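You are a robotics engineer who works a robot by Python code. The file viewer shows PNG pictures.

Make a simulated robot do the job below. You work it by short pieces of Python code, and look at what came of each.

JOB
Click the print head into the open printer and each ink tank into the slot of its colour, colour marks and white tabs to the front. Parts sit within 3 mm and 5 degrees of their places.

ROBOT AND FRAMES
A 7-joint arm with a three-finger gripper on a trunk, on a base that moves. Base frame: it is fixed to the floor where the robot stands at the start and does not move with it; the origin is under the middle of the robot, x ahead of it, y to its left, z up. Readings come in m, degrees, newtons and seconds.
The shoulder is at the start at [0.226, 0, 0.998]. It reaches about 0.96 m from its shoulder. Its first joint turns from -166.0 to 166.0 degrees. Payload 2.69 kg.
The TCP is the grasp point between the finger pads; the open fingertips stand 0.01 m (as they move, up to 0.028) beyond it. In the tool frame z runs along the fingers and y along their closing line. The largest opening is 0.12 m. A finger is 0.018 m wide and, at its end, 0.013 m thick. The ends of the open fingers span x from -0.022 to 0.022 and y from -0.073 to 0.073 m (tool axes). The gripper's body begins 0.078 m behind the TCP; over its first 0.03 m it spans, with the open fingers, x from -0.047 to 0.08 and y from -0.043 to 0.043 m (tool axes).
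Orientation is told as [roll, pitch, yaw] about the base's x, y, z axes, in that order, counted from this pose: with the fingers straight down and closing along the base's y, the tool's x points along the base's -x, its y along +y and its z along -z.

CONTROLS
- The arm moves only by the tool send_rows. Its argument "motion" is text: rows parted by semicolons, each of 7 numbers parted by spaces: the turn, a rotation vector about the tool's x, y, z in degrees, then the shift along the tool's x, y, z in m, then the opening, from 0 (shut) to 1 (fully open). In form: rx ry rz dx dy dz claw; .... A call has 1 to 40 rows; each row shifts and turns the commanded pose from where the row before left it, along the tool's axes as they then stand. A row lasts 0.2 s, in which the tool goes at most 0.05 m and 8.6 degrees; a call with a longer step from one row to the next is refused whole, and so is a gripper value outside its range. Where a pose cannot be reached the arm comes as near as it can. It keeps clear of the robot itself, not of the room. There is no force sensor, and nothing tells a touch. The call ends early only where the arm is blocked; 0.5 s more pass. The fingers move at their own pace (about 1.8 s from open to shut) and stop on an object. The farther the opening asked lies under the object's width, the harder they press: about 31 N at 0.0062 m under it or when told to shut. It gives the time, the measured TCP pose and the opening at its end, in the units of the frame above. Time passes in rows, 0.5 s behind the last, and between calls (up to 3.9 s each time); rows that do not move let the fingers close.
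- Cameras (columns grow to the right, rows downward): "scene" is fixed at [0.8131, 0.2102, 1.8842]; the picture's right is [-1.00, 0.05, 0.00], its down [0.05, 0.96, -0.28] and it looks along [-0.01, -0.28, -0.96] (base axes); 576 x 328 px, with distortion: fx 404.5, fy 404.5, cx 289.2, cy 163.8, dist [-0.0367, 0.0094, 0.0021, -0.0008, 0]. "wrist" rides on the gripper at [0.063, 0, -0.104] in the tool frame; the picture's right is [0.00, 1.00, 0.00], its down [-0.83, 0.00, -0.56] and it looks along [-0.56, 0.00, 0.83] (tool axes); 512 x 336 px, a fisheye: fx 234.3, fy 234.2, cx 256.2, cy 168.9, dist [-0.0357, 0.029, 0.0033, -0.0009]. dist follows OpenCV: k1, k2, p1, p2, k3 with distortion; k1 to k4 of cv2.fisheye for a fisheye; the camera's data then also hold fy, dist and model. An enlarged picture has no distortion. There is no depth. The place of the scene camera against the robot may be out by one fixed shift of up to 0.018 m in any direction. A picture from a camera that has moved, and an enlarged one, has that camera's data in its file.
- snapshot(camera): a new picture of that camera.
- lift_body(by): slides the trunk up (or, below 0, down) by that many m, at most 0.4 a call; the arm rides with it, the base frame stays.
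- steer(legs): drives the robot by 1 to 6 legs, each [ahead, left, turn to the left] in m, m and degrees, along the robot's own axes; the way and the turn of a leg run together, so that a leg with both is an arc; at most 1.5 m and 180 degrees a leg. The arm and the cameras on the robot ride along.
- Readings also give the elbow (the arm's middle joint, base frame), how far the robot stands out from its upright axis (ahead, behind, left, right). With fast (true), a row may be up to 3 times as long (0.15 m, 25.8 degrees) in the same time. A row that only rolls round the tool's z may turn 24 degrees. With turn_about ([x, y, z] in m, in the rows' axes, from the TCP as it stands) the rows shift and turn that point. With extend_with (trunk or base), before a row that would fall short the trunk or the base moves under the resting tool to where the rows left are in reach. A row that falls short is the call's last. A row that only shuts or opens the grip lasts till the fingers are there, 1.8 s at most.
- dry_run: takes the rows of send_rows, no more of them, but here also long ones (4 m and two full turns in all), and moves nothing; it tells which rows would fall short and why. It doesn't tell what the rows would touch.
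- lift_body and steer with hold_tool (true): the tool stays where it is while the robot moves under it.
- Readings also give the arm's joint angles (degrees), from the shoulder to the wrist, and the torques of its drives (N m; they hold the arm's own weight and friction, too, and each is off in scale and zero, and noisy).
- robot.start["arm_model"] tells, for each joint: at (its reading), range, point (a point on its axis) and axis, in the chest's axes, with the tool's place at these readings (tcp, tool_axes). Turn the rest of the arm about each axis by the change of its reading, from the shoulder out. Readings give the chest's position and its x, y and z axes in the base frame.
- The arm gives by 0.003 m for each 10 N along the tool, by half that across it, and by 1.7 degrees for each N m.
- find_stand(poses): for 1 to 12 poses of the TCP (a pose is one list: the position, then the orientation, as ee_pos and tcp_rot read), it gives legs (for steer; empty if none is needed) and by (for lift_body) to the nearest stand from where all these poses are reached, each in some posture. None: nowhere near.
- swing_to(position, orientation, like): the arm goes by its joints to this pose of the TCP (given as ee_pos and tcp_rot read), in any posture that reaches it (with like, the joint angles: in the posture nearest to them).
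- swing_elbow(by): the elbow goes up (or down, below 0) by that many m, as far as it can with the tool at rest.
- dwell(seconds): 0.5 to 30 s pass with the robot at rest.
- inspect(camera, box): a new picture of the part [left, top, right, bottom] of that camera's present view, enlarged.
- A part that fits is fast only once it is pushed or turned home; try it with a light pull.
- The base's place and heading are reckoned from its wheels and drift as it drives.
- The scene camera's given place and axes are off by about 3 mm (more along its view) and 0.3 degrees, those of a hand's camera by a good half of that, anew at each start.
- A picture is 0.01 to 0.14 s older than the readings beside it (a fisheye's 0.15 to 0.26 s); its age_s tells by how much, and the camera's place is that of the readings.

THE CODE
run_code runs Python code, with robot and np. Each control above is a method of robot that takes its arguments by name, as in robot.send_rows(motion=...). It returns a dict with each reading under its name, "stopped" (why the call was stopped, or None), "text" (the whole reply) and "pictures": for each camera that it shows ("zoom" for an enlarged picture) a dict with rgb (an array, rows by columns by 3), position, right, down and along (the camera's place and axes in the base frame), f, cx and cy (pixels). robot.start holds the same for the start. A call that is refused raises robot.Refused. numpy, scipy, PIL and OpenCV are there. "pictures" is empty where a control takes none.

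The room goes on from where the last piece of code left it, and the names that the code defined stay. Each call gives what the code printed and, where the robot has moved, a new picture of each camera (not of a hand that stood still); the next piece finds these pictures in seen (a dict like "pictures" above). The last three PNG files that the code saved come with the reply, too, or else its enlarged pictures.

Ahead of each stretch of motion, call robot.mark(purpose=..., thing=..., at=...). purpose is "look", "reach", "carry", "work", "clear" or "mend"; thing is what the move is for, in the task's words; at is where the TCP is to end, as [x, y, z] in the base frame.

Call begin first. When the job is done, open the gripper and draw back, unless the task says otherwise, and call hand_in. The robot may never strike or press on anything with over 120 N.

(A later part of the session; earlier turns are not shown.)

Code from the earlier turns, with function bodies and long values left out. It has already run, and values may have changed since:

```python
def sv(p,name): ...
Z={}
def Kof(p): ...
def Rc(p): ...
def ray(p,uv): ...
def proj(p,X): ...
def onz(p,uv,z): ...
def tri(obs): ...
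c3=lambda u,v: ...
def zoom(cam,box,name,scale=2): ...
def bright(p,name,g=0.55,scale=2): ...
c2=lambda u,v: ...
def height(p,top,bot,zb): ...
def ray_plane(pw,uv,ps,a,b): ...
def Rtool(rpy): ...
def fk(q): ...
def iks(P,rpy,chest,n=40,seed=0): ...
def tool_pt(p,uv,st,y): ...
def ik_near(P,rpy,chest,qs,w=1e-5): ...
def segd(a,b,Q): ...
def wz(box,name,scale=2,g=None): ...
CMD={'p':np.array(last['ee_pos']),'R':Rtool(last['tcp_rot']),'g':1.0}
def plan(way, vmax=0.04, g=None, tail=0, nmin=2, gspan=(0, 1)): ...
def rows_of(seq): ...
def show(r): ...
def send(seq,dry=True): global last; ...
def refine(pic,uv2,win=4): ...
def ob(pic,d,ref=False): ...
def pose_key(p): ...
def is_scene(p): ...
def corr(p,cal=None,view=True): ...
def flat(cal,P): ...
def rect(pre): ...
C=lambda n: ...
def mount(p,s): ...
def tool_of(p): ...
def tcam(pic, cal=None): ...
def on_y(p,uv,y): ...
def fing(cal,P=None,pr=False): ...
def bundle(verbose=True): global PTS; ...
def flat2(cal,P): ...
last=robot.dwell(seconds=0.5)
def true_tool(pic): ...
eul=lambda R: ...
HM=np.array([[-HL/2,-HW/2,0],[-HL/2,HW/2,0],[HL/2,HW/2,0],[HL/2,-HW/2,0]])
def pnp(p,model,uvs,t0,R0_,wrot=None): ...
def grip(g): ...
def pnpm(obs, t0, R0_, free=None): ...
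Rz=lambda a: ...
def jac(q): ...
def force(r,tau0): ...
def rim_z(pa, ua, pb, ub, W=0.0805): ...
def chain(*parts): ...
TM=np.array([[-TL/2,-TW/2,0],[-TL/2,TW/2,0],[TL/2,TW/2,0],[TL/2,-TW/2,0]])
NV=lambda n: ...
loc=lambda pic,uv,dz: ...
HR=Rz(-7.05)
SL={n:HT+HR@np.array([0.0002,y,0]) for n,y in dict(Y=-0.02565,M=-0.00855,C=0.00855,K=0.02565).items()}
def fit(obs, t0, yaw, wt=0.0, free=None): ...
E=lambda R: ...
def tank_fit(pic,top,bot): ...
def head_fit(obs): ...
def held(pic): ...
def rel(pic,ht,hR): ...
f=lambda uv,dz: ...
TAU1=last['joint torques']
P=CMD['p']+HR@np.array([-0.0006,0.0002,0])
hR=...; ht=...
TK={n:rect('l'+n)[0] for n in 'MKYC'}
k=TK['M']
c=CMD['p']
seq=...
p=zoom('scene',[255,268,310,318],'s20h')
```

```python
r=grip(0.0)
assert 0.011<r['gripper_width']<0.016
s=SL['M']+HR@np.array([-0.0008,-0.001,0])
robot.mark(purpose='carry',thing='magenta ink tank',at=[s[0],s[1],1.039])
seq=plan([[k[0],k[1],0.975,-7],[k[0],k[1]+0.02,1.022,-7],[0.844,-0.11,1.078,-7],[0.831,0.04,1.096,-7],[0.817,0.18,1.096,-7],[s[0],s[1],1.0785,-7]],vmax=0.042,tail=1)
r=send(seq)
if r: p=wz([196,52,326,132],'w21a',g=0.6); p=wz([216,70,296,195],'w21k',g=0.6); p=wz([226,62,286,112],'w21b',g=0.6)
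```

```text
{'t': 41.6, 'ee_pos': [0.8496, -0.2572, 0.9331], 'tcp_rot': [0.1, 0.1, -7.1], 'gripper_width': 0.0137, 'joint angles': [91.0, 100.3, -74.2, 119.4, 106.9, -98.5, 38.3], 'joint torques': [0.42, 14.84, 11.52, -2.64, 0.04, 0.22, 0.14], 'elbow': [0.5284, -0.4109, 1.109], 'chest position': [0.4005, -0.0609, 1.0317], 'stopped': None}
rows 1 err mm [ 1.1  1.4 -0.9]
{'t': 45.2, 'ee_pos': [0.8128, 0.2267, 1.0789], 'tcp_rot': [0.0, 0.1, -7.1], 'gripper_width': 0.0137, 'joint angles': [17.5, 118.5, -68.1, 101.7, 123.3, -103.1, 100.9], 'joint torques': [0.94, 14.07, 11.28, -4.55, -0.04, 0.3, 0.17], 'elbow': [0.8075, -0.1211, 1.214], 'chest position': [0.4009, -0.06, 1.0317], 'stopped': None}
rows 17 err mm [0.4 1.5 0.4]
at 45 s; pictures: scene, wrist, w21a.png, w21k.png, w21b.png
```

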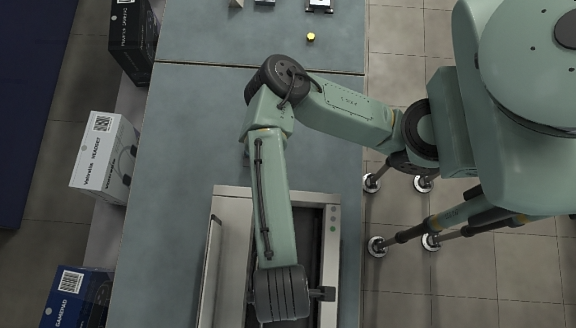

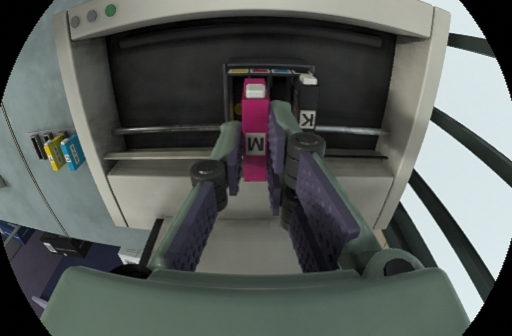

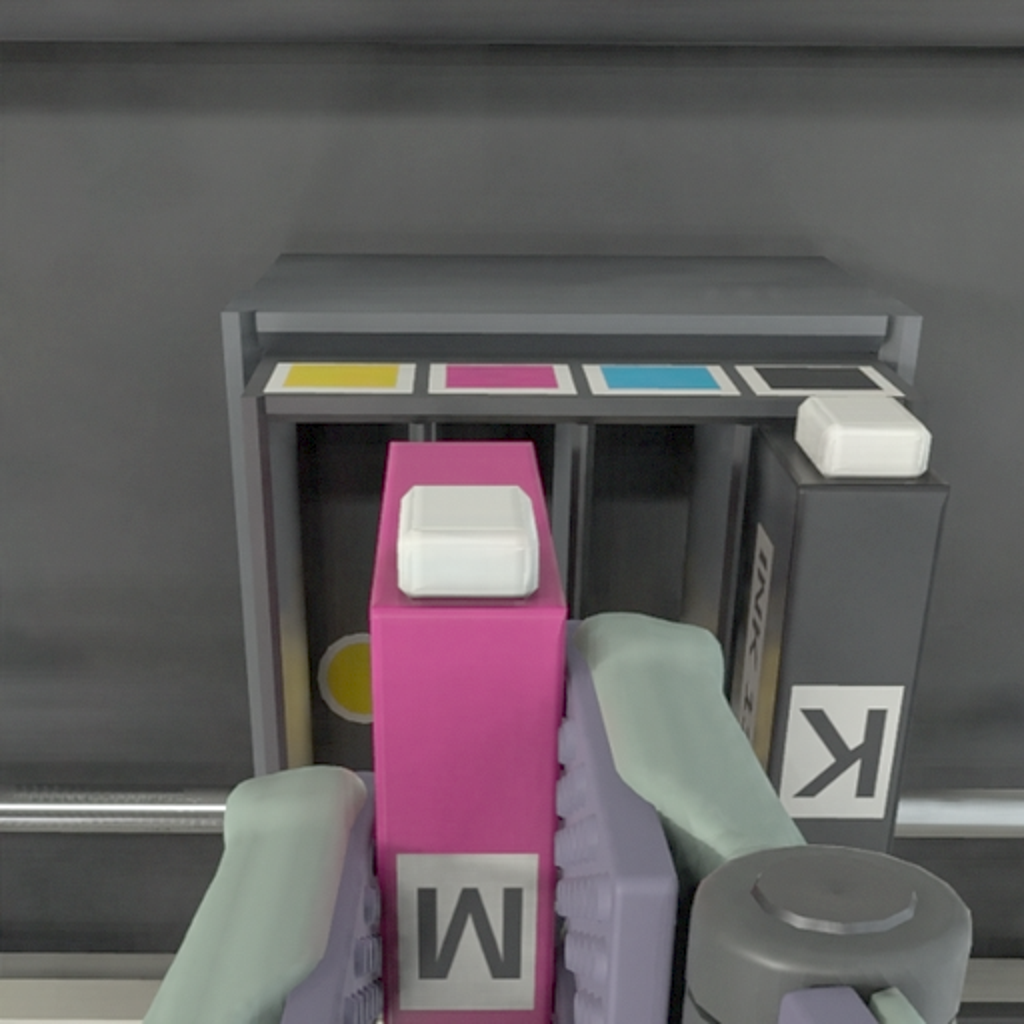

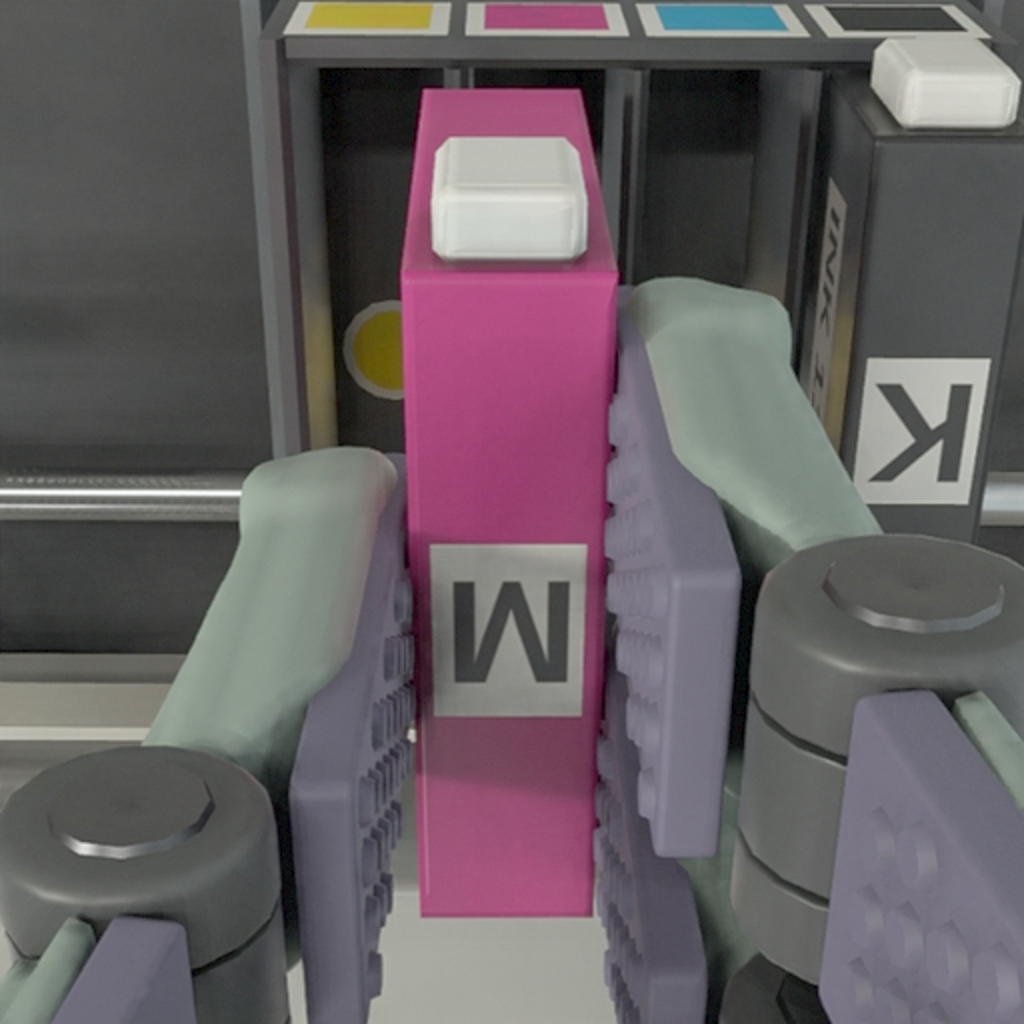

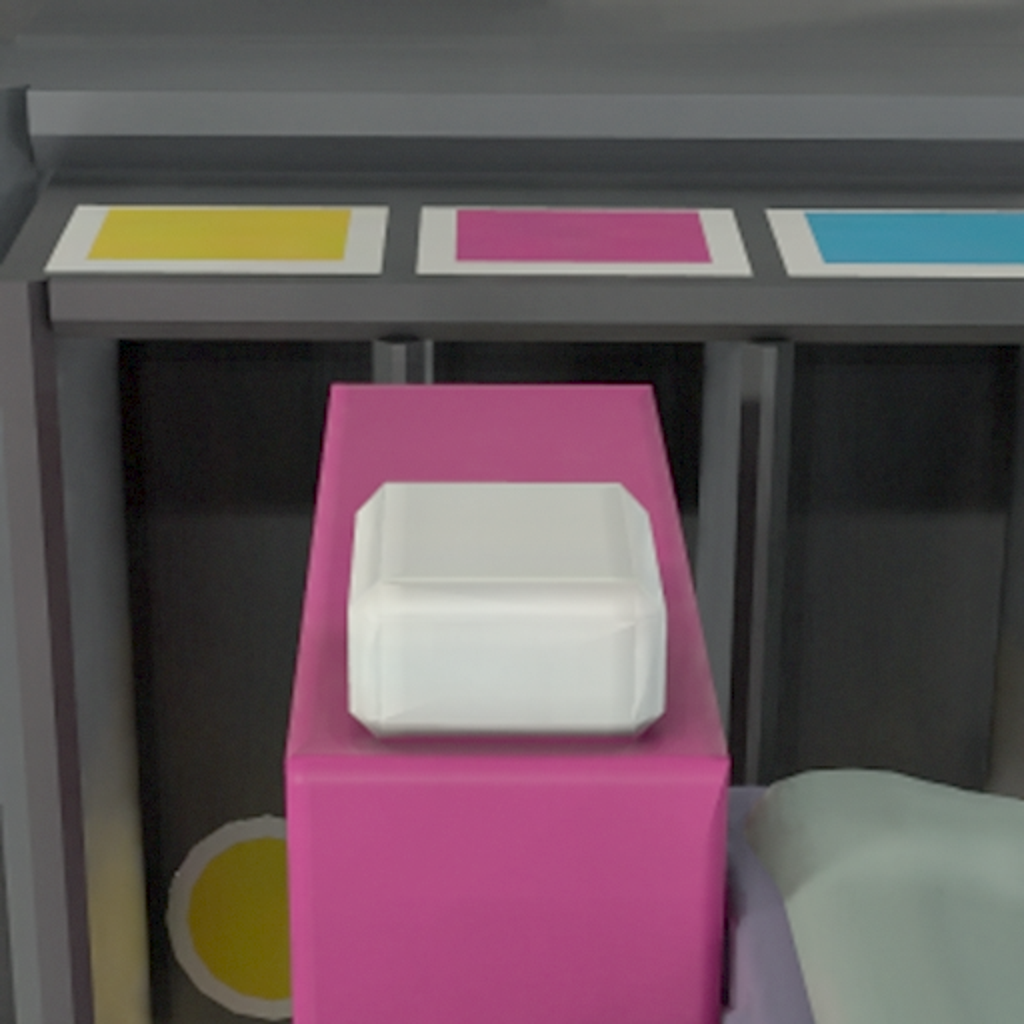

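```python
p=wz([55,0,135,45],'w21btn'); print(tool_of(p)[0])
last=robot.dwell(seconds=0.5); show(last)
p=wz([196,52,326,132],'w22a',g=0.6); print(tool_of(p)[0]); p=wz([55,0,135,45],'w22btn')
```

```text
[0.8128 0.2263 1.0785]
{'t': 45.7, 'ee_pos': [0.8139, 0.2261, 1.0794], 'tcp_rot': [0.1, 0.1, -7.1], 'gripper_width': 0.0137, 'joint angles': [17.6, 118.4, -68.0, 101.7, 123.2, -103.0, 100.8], 'joint torques': [0.76, 14.76, 11.12, -4.35, 0.08, 0.33, 0.19], 'elbow': [0.8075, -0.1211, 1.214], 'chest position': [0.4009, -0.0601, 1.0317], 'stopped': None}
[0.8143 0.2252 1.0792]
at 46 s; pictures: scene, wrist, w21btn.png, w22a.png, w22btn.png
```

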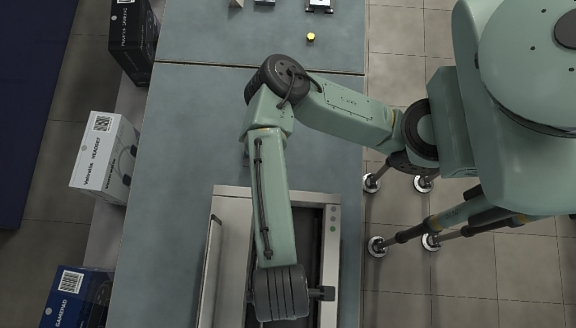

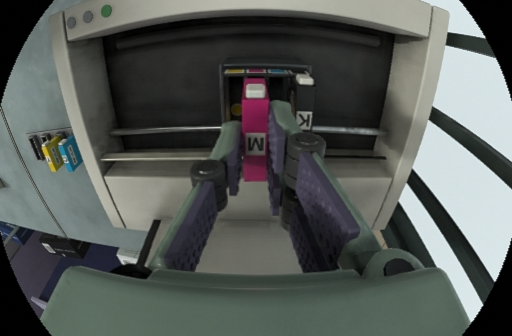

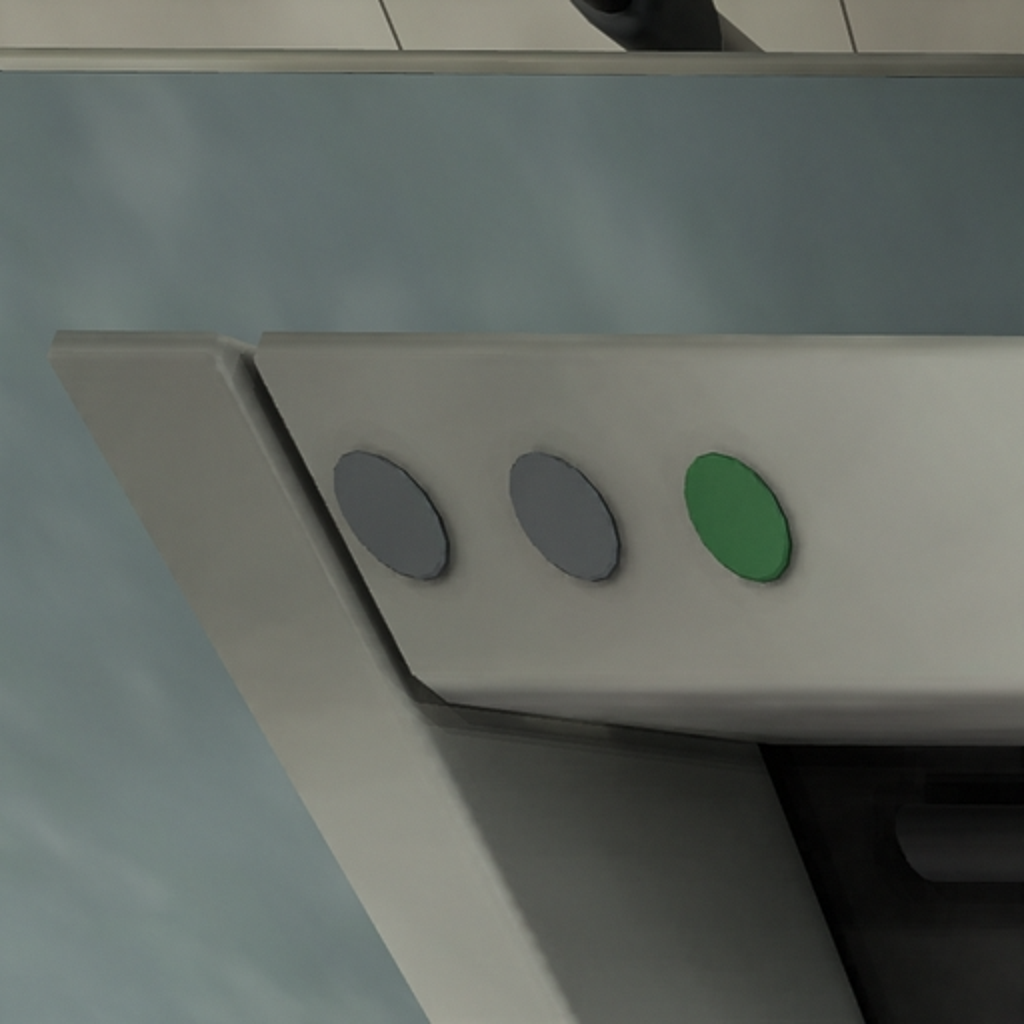

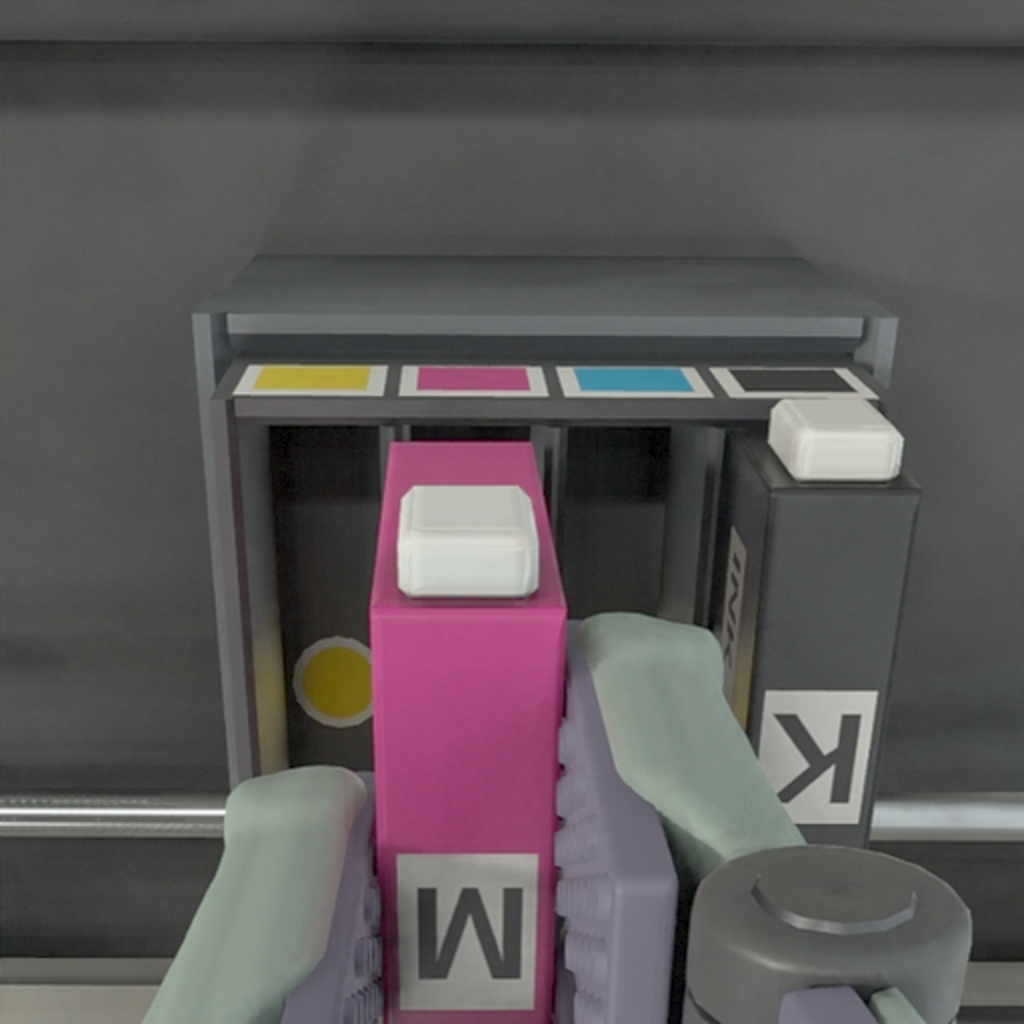

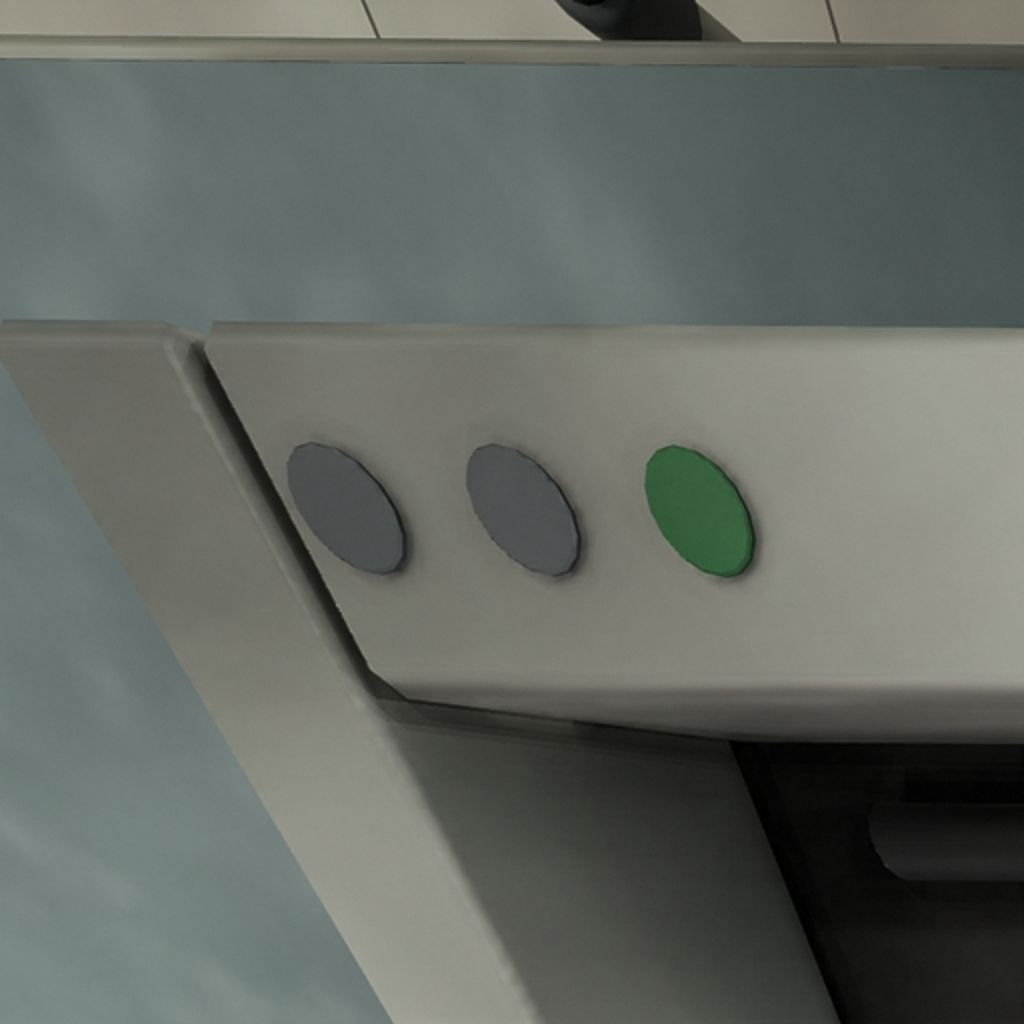

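```python
tt,tRr,tb=tank_fit('w21k',[(402,271),(618,272),(593,917),(421,916)],[(423,89),(581,90)])
tp,tR=tool_of(Z['w21k']); inT=(tR.T@(tt-tp),tR.T@tRr)
# carriage corners in the head frame, from the earlier settled views
ht,hR=head_fit([('w15a',HM[0],(129,435)),('w15a',HM[1],(816,440)),('w15a',HM[3],(221,934)),('w15a',[-0.0262,-0.0171,-0.001],(309,462)),('w15a',[-0.0262,0,-0.001],(472,463)),('w15a',[-0.0262,0.0171,-0.001],(636,464)),('w15a',[0.0267,-0.0171,-0.001],(370,915))])
for dz in(-0.024,-0.025): print([((onz(NV('w15a'),c2(*u),ht[2]+dz)-ht)@hR*1000).round(2) for u in[(146,349),(844,354)]])
def onx(pic,uv,ht,hR,x):
    o,d=ray(NV(pic),c2(*uv)); o=(o-ht)@hR; d=d@hR; return o+d*(x-o[0])/d[0]
LAB=[onx('w15a',u,ht,hR,-0.0290) for u in[(153,431),(306,432),(318,432),(469,433),(483,433),(633,434),(646,434),(795,436)]]; print((np.array(LAB)*1000).round(2))
CMm=[(onz(NV('w15a'),c2(*u),ht[2]-0.0247)-ht)@hR for u in[(146,349),(844,354)]]
ht,hR=head_fit([('w22a',HM[0],(211,400)),('w22a',CMm[0],(193,314)),('w22a',CMm[1],(898,318)),('w22a',[-0.0262,-0.0171,-0.001],(392,427)),('w22a',[-0.0262,0,-0.001],(554,428)),('w22a',[-0.0262,0.0171,-0.001],(716,429))]+[('w22a',m,u) for m,u in zip(LAB,[(232,395),(383,396),(398,396),(549,397),(563,397),(714,398),(728,398),(880,399)])])
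rel('w22a',ht,hR)
print('K label',[((onz(NV('w22a'),c2(*u),ht[2]+0.022)-ht)@hR*1000).round(2) for u in[(766,690),(878,691),(858,823),(753,822)]])
```

```text
tank top [0.8122 0.2263 1.0659] [-0.91 -0.35 -7.13] err 1.33 bottom [0.8124 0.2254 1.0089] | tool [0.8128 0.2263 1.0785] [-0.14  0.09 -7.1 ] in tool [ 0.0006 -0.      0.0126]
head [0.8146 0.2333 1.003 ] [ 0.04  0.05 -7.25] err 1.32
[array([-33.62, -39.95, -24.01]), array([-33.61,  40.01, -24.06])]
[array([-33.49, -40.27, -25.01]), array([-33.48,  40.08, -25.06])]
[[-29.   -33.27  -1.28]
 [-29.   -17.33  -1.32]
 [-29.   -16.09  -1.36]
 [-29.    -0.35  -1.39]
 [-29.     1.11  -1.44]
 [-29.    16.76  -1.47]
 [-29.    18.12  -1.52]
 [-29.    33.67  -1.  ]]
head [0.815  0.2338 1.0042] [ 0.02 -0.   -6.96] err 1.59
bottom in head frame (mm) [ 0.08 -9.56  5.41] top [-0.21 -8.71 62.4 ] rel rot [-0.85 -0.29 -0.06]
K label [array([-6.16, 20.88, 21.99]), array([-6.11, 32.03, 21.99]), array([ 8.03, 31.97, 21.99]), array([ 7.97, 21.01, 21.99])]
at 46 s; pictures: none, as the robot has not moved
```

```python
TAU2=last['joint torques']
P=CMD['p']+HR@np.array([0.0007,0.0001,0]); O=[0.7,0,-7]
r=send(plan([[P[0],P[1],1.0765,*O],[P[0],P[1],1.064,*O]],vmax=0.005)); F=force(last,TAU2); print(F)
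if r['ee_pos'][2]<1.0675 and F[1]<6:
    robot.mark(purpose='work',thing='magenta ink tank',at=[P[0],P[1],1.039])
    r=send(plan([[P[0],P[1],1.030,*O]],vmax=0.008,tail=1)); print(force(last,TAU2))
p=wz([196,55,346,195],'w23a',g=0.6); print(tool_of(p)[0])
```

```text
{'t': 46.9, 'ee_pos': [0.8142, 0.2259, 1.0638], 'tcp_rot': [0.9, 0.0, -7.1], 'gripper_width': 0.0137, 'joint angles': [18.3, 116.9, -68.5, 103.7, 121.9, -101.3, 101.3], 'joint torques': [0.33, 14.22, 10.76, -4.34, 0.06, 0.2, 0.16], 'elbow': [0.8108, -0.1253, 1.2057], 'chest position': [0.4009, -0.0601, 1.0317], 'stopped': None}
rows 5 err mm [ 1.1  0.7 -0.2]
(array([-0.0627, -0.829 ,  1.5011]), np.float64(1.264906888286401))
{'t': 48.6, 'ee_pos': [0.8149, 0.2252, 1.0383], 'tcp_rot': [1.1, -0.1, -7.0], 'gripper_width': 0.0137, 'joint angles': [18.7, 114.8, -70.1, 106.8, 119.6, -99.0, 102.4], 'joint torques': [-0.37, 9.41, 3.88, 0.48, 0.61, 0.52, 0.21], 'elbow': [0.8169, -0.1322, 1.1937], 'chest position': [0.4, -0.0608, 1.0322], 'stopped': None}
rows 8 err mm [ 1.8 -0.   8.3]
(array([ 2.7824, -1.2736, 23.8416]), np.float64(23.52867826900477))
[0.8145 0.2254 1.0395]
at 49 s; pictures: scene, wrist, w23a.png
```

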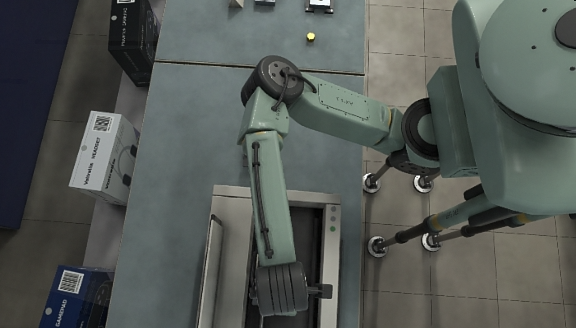

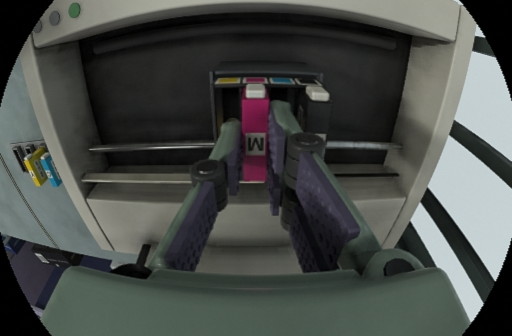

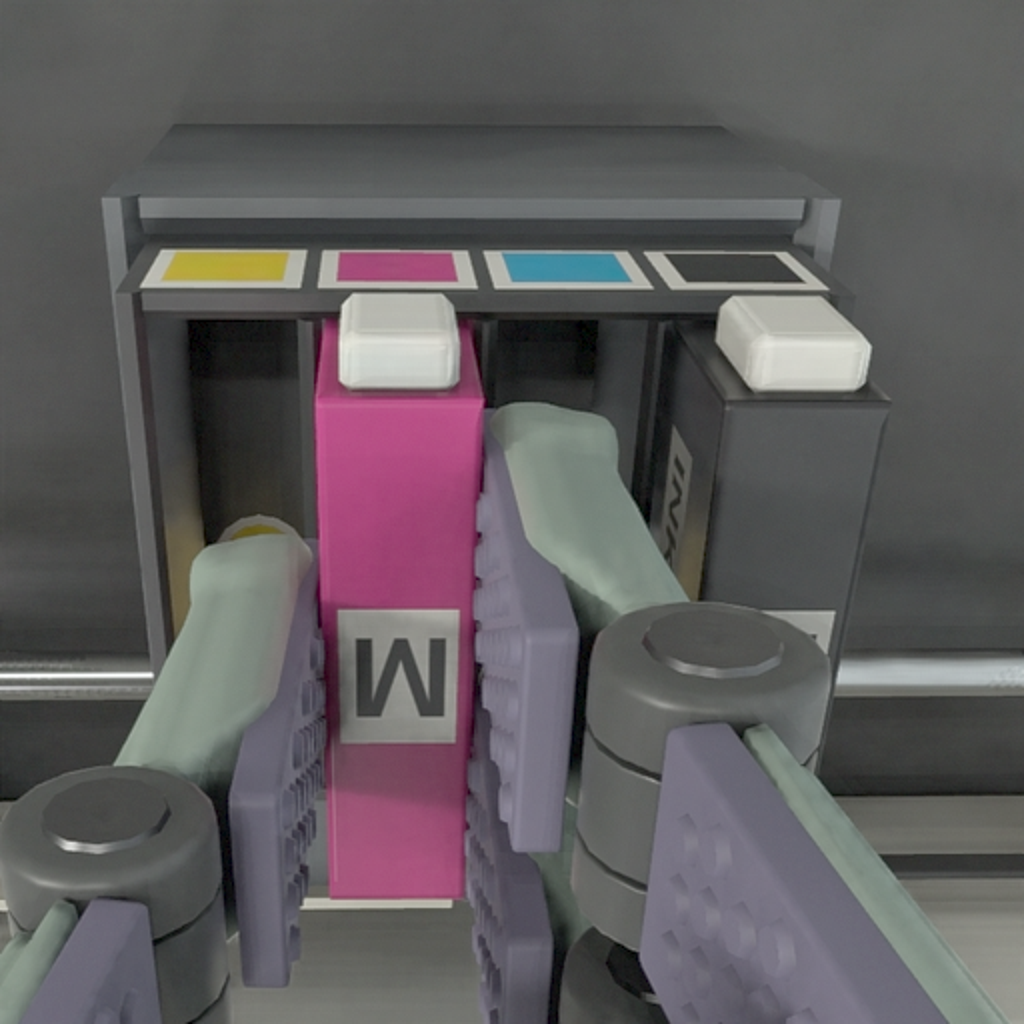

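```python
r=send(plan([[P[0]+0.0005,P[1],1.042,*O]],vmax=0.008,tail=1)); F=force(last,TAU2); print(F)
p=wz([196,55,346,195],'w24a',g=0.6)
if F[1]<-3.5:
    robot.mark(purpose='clear',thing='magenta ink tank',at=[P[0],P[1],1.07])
    r=grip(0.175)
    k=TK['C']; c=CMD['p']; ZG=0.9385
    robot.mark(purpose='reach',thing='cyan ink tank',at=[k[0],k[1],ZG])
    seq=chain(([[c[0],c[1],1.068,0.5,0,-7],[0.824,0.16,1.08,0,0,-7],[0.852,0.0,1.06,0,0,-7],[k[0]-0.001,k[1]+0.022,1.02,0,0,-7],[k[0],k[1],0.972,0,0,-7]],dict(vmax=0.042,g=0.3,gspan=(0.25,0.6))),
          ([[k[0],k[1],ZG,-7]],dict(vmax=0.018,tail=2)))
    r=send(seq)
    p=wz([196,70,316,220],'w25c',g=0.7)
    p=zoom('scene',[255,268,310,318],'s25h'); bright(p,'s25h',0.6)
```

```text
{'t': 49.5, 'ee_pos': [0.8136, 0.2247, 1.0408], 'tcp_rot': [0.8, 0.2, -7.1], 'gripper_width': 0.0137, 'joint angles': [18.5, 114.9, -69.9, 106.4, 120.0, -99.6, 102.3], 'joint torques': [0.52, 16.32, 13.87, -5.45, -0.17, 0.22, 0.16], 'elbow': [0.8141, -0.1314, 1.1932], 'chest position': [0.4014, -0.0603, 1.0306], 'stopped': None}
rows 3 err mm [-0.  -0.5 -1.2]
(array([ 0.3542, -0.1228, -7.7192]), np.float64(-7.749011828017982))
{'t': 50.2, 'ee_pos': [0.8153, 0.2263, 1.0436], 'tcp_rot': [0.8, 0.2, -7.1], 'gripper_width': 0.0212, 'joint angles': [18.4, 115.0, -69.8, 106.1, 120.1, -99.8, 102.2], 'joint torques': [0.29, 14.53, 10.88, -4.12, 0.06, 0.25, 0.14], 'elbow': [0.8169, -0.1291, 1.195], 'chest position': [0.4012, -0.0605, 1.031], 'stopped': None}
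rows 1 err mm [1.7 1.1 1.6]
{'t': 53.6, 'ee_pos': [0.8689, -0.1089, 0.9379], 'tcp_rot': [0.2, 0.0, -7.2], 'gripper_width': 0.0356, 'joint angles': [72.9, 103.6, -73.4, 124.6, 110.7, -95.4, 61.8], 'joint torques': [0.77, 13.55, 11.09, -2.84, 0.03, 0.28, 0.15], 'elbow': [0.6353, -0.3837, 1.126], 'chest position': [0.4003, -0.0599, 1.0326], 'stopped': None}
rows 17 err mm [ 1.9  0.7 -0.6]
at 54 s; pictures: scene, wrist, w24a.png, w25c.png, s25h.png
```

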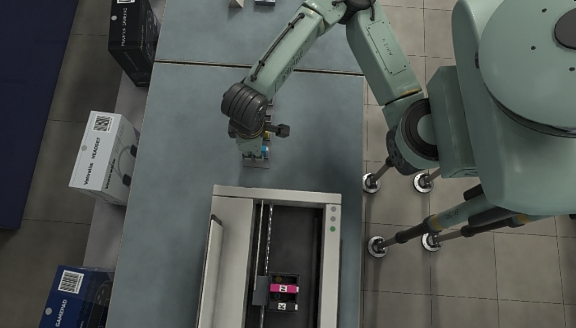

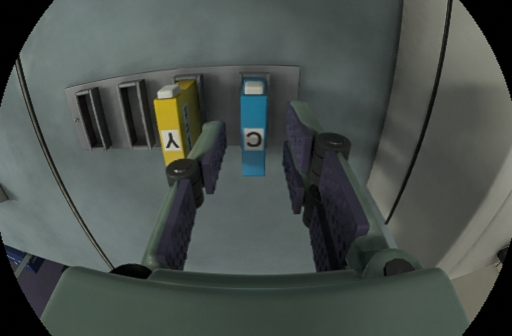

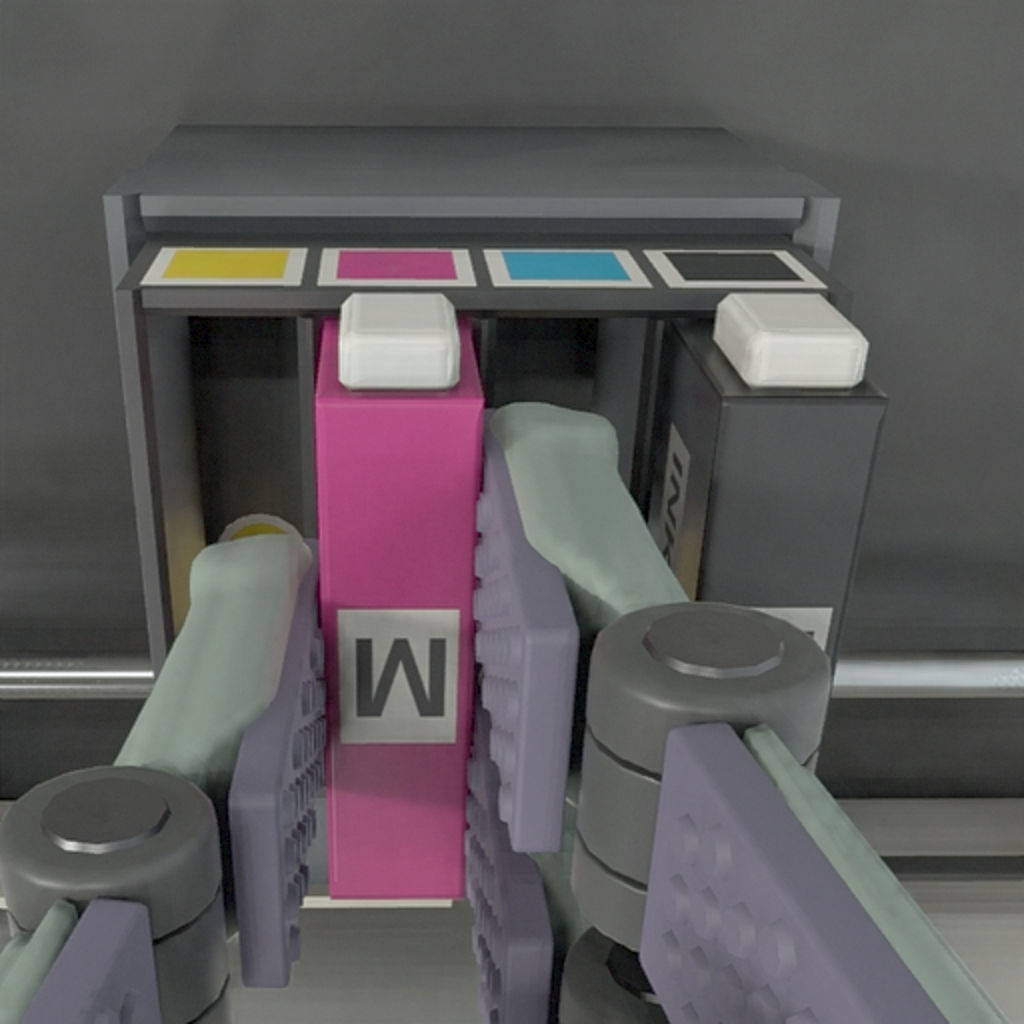

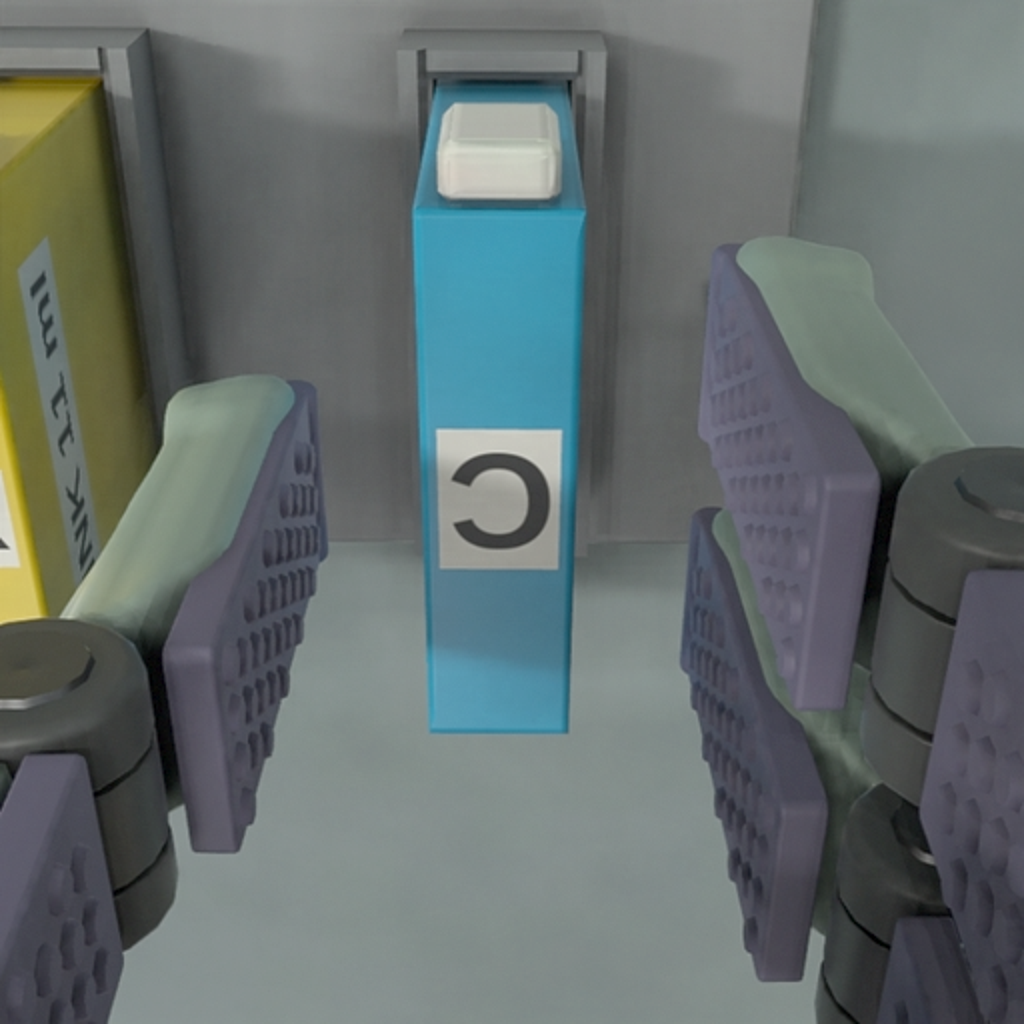

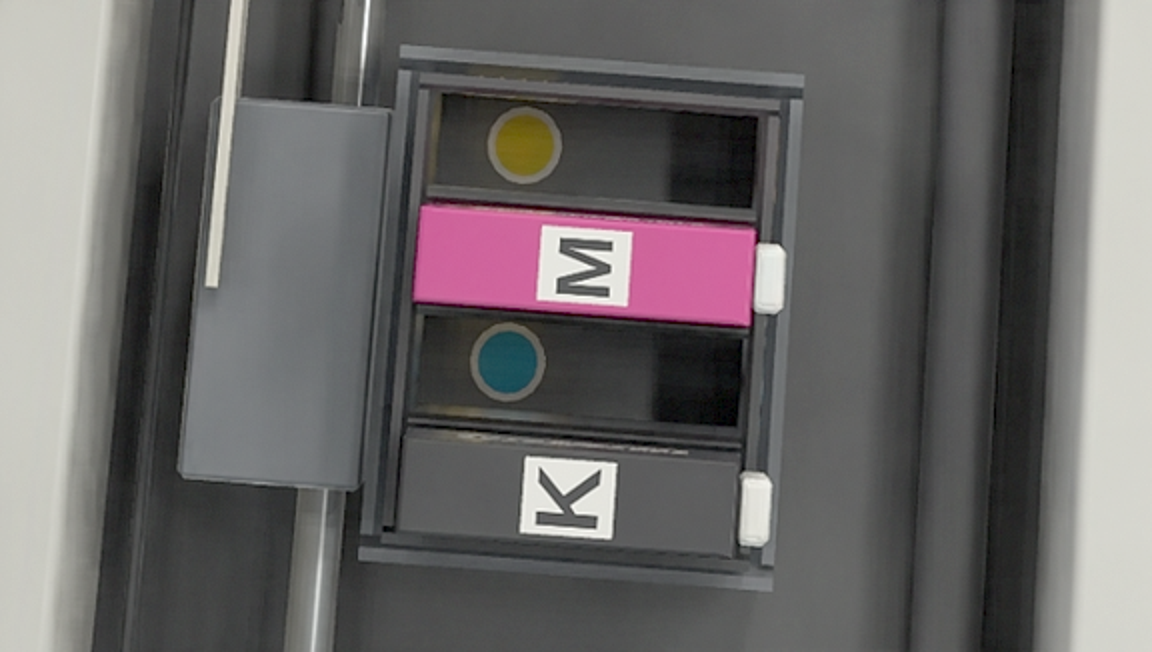

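```python
t,R,e=pnp(NV('w25c'),TM,[(414,208),(586,209),(569,733),(430,732)],np.array([0.867,-0.11,0.92]),Rz(-7),wrot=30)
tp,tR=tool_of(Z['w25c']); d=tR.T@(t-tp); print('in tool',d,e)
Pg=CMD['p']+CMD['R']@np.array([d[0]*0.5,d[1]+0.0001,0])
r=send([(Pg,CMD['R'],0.22),(Pg,CMD['R'],0.0)],dry=False)
assert 0.011<r['gripper_width']<0.016
s=SL['C']+HR@np.array([0.0,-0.0008,0]); k=Pg
robot.mark(purpose='carry',thing='cyan ink tank',at=[s[0],s[1],1.056])
seq=chain(([[k[0],k[1],0.98,-7],[k[0]-0.002,k[1]+0.012,1.04,-7],[0.852,-0.02,1.098,-7],[0.83,0.11,1.114,-7],[s[0],s[1],1.112,-7]],dict(vmax=0.04,tail=3)))
r=send(seq)
if r: p=wz([196,45,326,135],'w26a',g=0.6); p=wz([216,65,296,190],'w26k',g=0.6)
```

```text
in tool [ 0.0012 -0.0009  0.0174] 0.2196442321106905
{'t': 54.7, 'ee_pos': [0.8679, -0.1095, 0.9381], 'tcp_rot': [0.2, 0.0, -7.2], 'gripper_width': 0.0141, 'joint angles': [73.2, 103.6, -73.3, 124.8, 110.7, -95.4, 61.7], 'joint torques': [0.19, 14.05, 11.11, -3.04, 0.08, 0.25, 0.15], 'elbow': [0.6297, -0.3836, 1.1272], 'chest position': [0.4004, -0.0599, 1.0326], 'stopped': None}
rows 2 err mm [ 1.6  0.8 -0.4]
{'t': 58.2, 'ee_pos': [0.8168, 0.242, 1.1124], 'tcp_rot': [0.2, 0.0, -7.2], 'gripper_width': 0.0141, 'joint angles': [12.4, 118.2, -66.0, 95.1, 121.9, -108.3, 101.2], 'joint torques': [0.75, 15.18, 11.04, -4.15, 0.11, 0.26, 0.11], 'elbow': [0.8107, -0.0932, 1.2128], 'chest position': [0.4006, -0.0604, 1.0335], 'stopped': None}
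rows 17 err mm [ 1.5 -0.3  0.4]
at 58 s; pictures: scene, wrist, w26a.png, w26k.png
```

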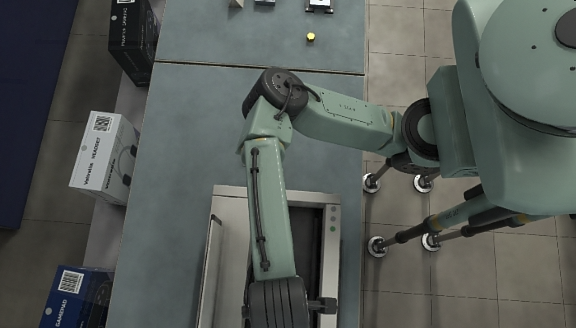

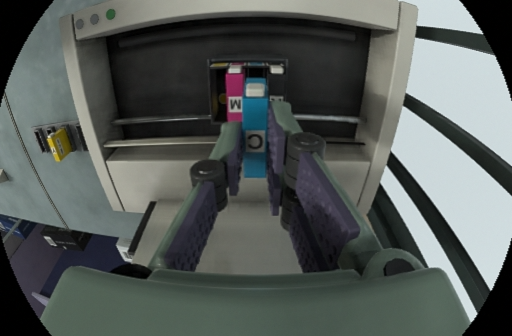

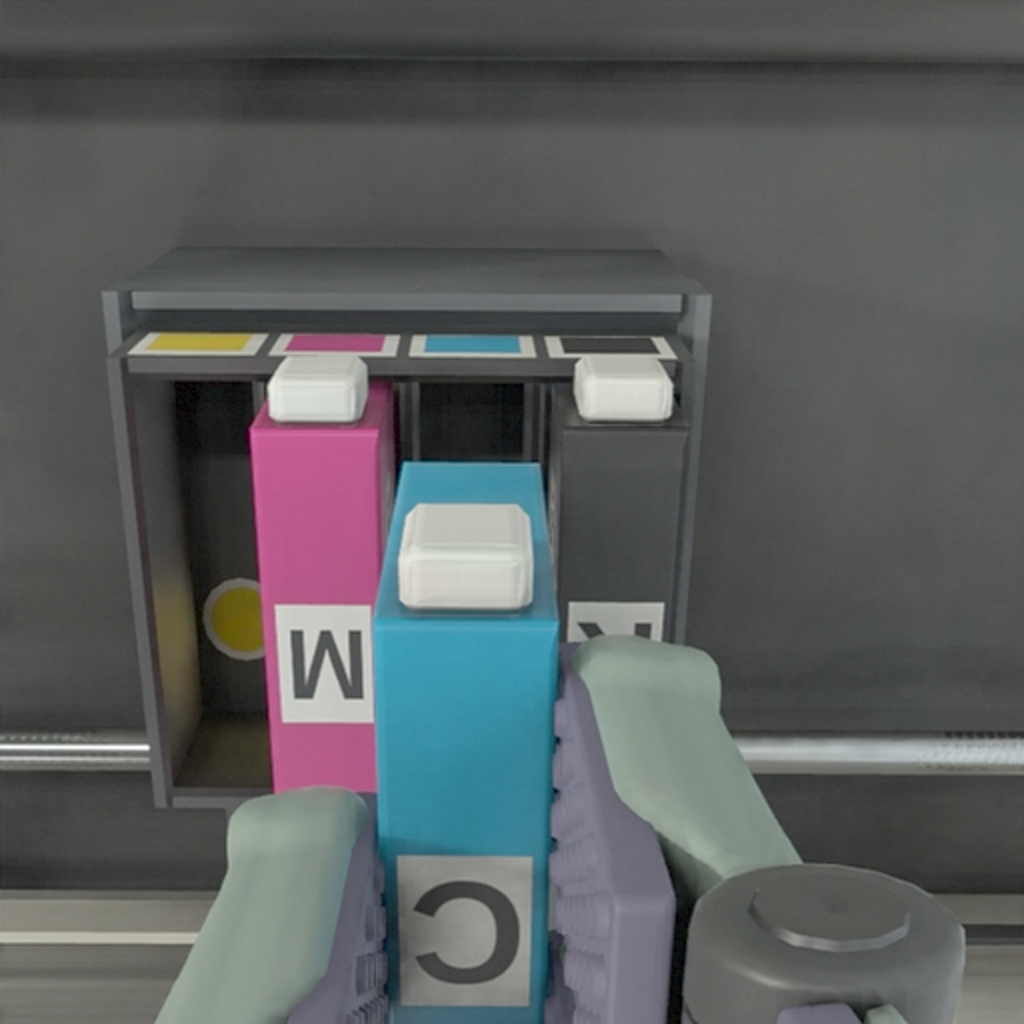

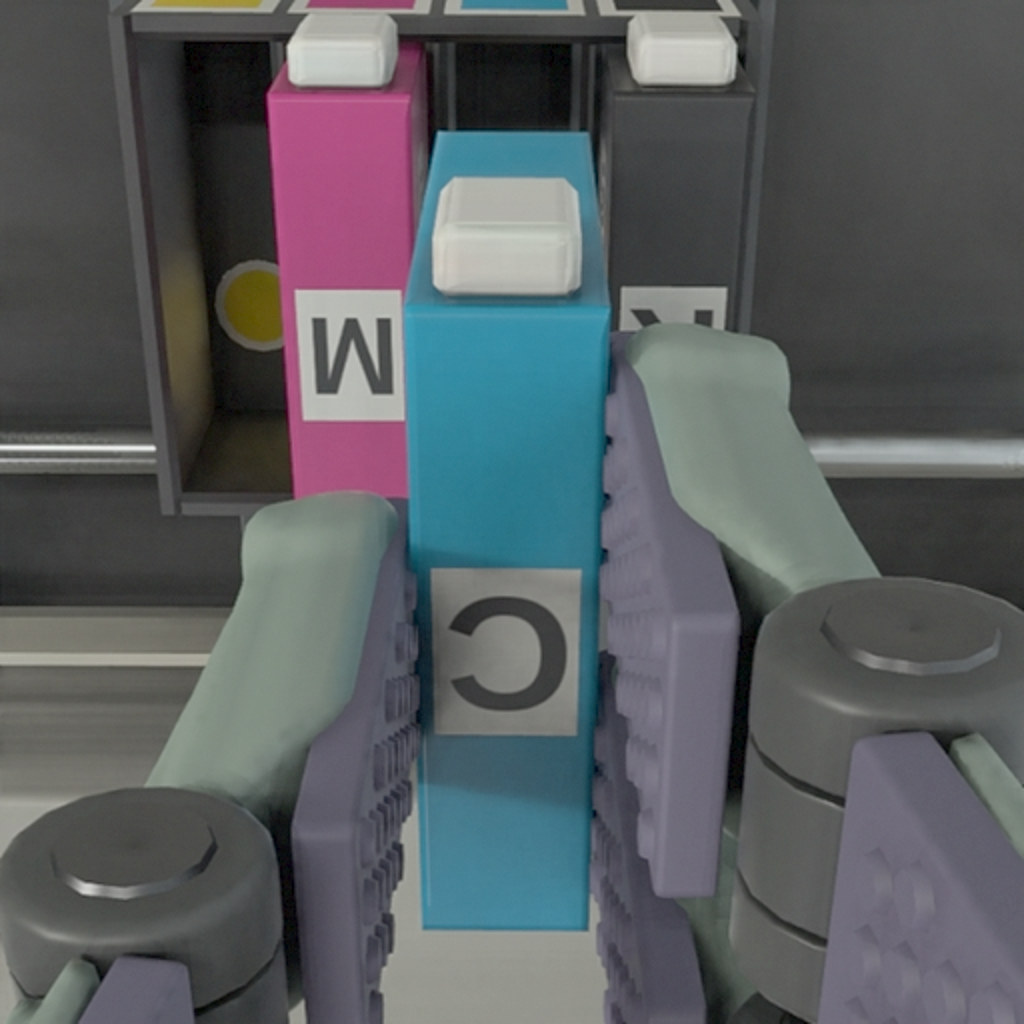

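```python
tt,tRr,tb=tank_fit('w26k',[(406,305),(611,306),(588,930),(423,929)],[(437,131),(589,132)])
tp,tR=tool_of(Z['w26k']); inT=(tR.T@(tt-tp),tR.T@tRr)
ht,hR=head_fit([('w26a',HM[0],(110,357)),('w26a',HM[3],(156,807)),('w26a',CMm[0],(103,291)),('w26a',CMm[1],(711,295))]+[('w26a',LAB[i],u) for i,u in [(0,(128,354)),(1,(255,355)),(3,(398,357)),(4,(409,357)),(5,(537,358)),(6,(549,358)),(7,(678,360))]])
rel('w26a',ht,hR)
for dz in(0.022,0.023):
    print('M',[((onz(NV('w26a'),c2(*u),ht[2]+dz)-ht)@hR*1000).round(2) for u in[(251,429),(379,430)]],'K',[((onz(NV('w26a'),c2(*u),ht[2]+dz)-ht)@hR*1000).round(2) for u in[(562,428),(689,429)]])
```

```text
tank top [0.8165 0.24   1.0942] [ 0.26 -0.3  -7.13] err 1.03 bottom [0.8169 0.2402 1.0372] | tool [0.8165 0.2402 1.1114] [-0.08  0.05 -7.09] in tool [-0.0001 -0.0002  0.0173]
head [0.8139 0.2319 1.0031] [ 0.07 -0.08 -7.17] err 1.7
bottom in head frame (mm) [ 1.96  8.66 34.07] top [ 1.74  8.46 91.07] rel rot [ 0.2  -0.22  0.04]
M [array([-24.95, -15.82,  22.05]), array([-24.94,  -1.62,  22.04])] K [array([-25.3 ,  18.69,  22.01]), array([-25.29,  32.79,  22.  ])]
M [array([-25.13, -15.69,  23.05]), array([-25.13,  -1.56,  23.04])] K [array([-25.48,  18.64,  23.02]), array([-25.47,  32.66,  23.  ])]
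at 58 s; pictures: none, as the robot has not moved
```

```python
TAU3=last['joint torques']
P=CMD['p']+HR@np.array([-0.0011,-0.0001,0]); O=[0,0,-7]
r=send(plan([[P[0],P[1],1.102,*O],[P[0],P[1],1.070,*O]],vmax=0.009)); F=force(last,TAU3); print(F)
if r['ee_pos'][2]<1.0735 and F[1]<6:
    r=send(plan([[P[0],P[1],1.0565,*O]],vmax=0.007,tail=1)); print(force(last,TAU3))
p=wz([186,55,336,195],'w27a',g=0.6); print(tool_of(p)[0])
```

```text
{'t': 60.0, 'ee_pos': [0.8172, 0.2432, 1.07], 'tcp_rot': [0.1, 0.1, -7.2], 'gripper_width': 0.0141, 'joint angles': [13.4, 114.7, -68.0, 100.4, 119.3, -104.9, 103.0], 'joint torques': [0.81, 15.5, 11.34, -3.85, -0.02, 0.35, 0.18], 'elbow': [0.8207, -0.102, 1.1976], 'chest position': [0.4006, -0.0604, 1.0335], 'stopped': None}
rows 7 err mm [ 3.   0.9 -0. ]
(array([ 0.4649,  0.3345, -0.7086]), np.float64(-0.6595110749888327))
{'t': 61.1, 'ee_pos': [0.8161, 0.2421, 1.0569], 'tcp_rot': [0.2, 0.0, -7.1], 'gripper_width': 0.0141, 'joint angles': [13.7, 113.7, -68.7, 102.0, 118.4, -103.9, 103.5], 'joint torques': [0.52, 14.35, 10.5, -3.18, 0.1, 0.44, 0.18], 'elbow': [0.8238, -0.1037, 1.1919], 'chest position': [0.4005, -0.0605, 1.0335], 'stopped': None}
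rows 4 err mm [ 1.9 -0.2  0.4]
(array([ 1.0671, -0.1426,  2.8081]), np.float64(2.734765654498127))
[0.8161 0.2427 1.0569]
at 61 s; pictures: scene, wrist, w27a.png
```

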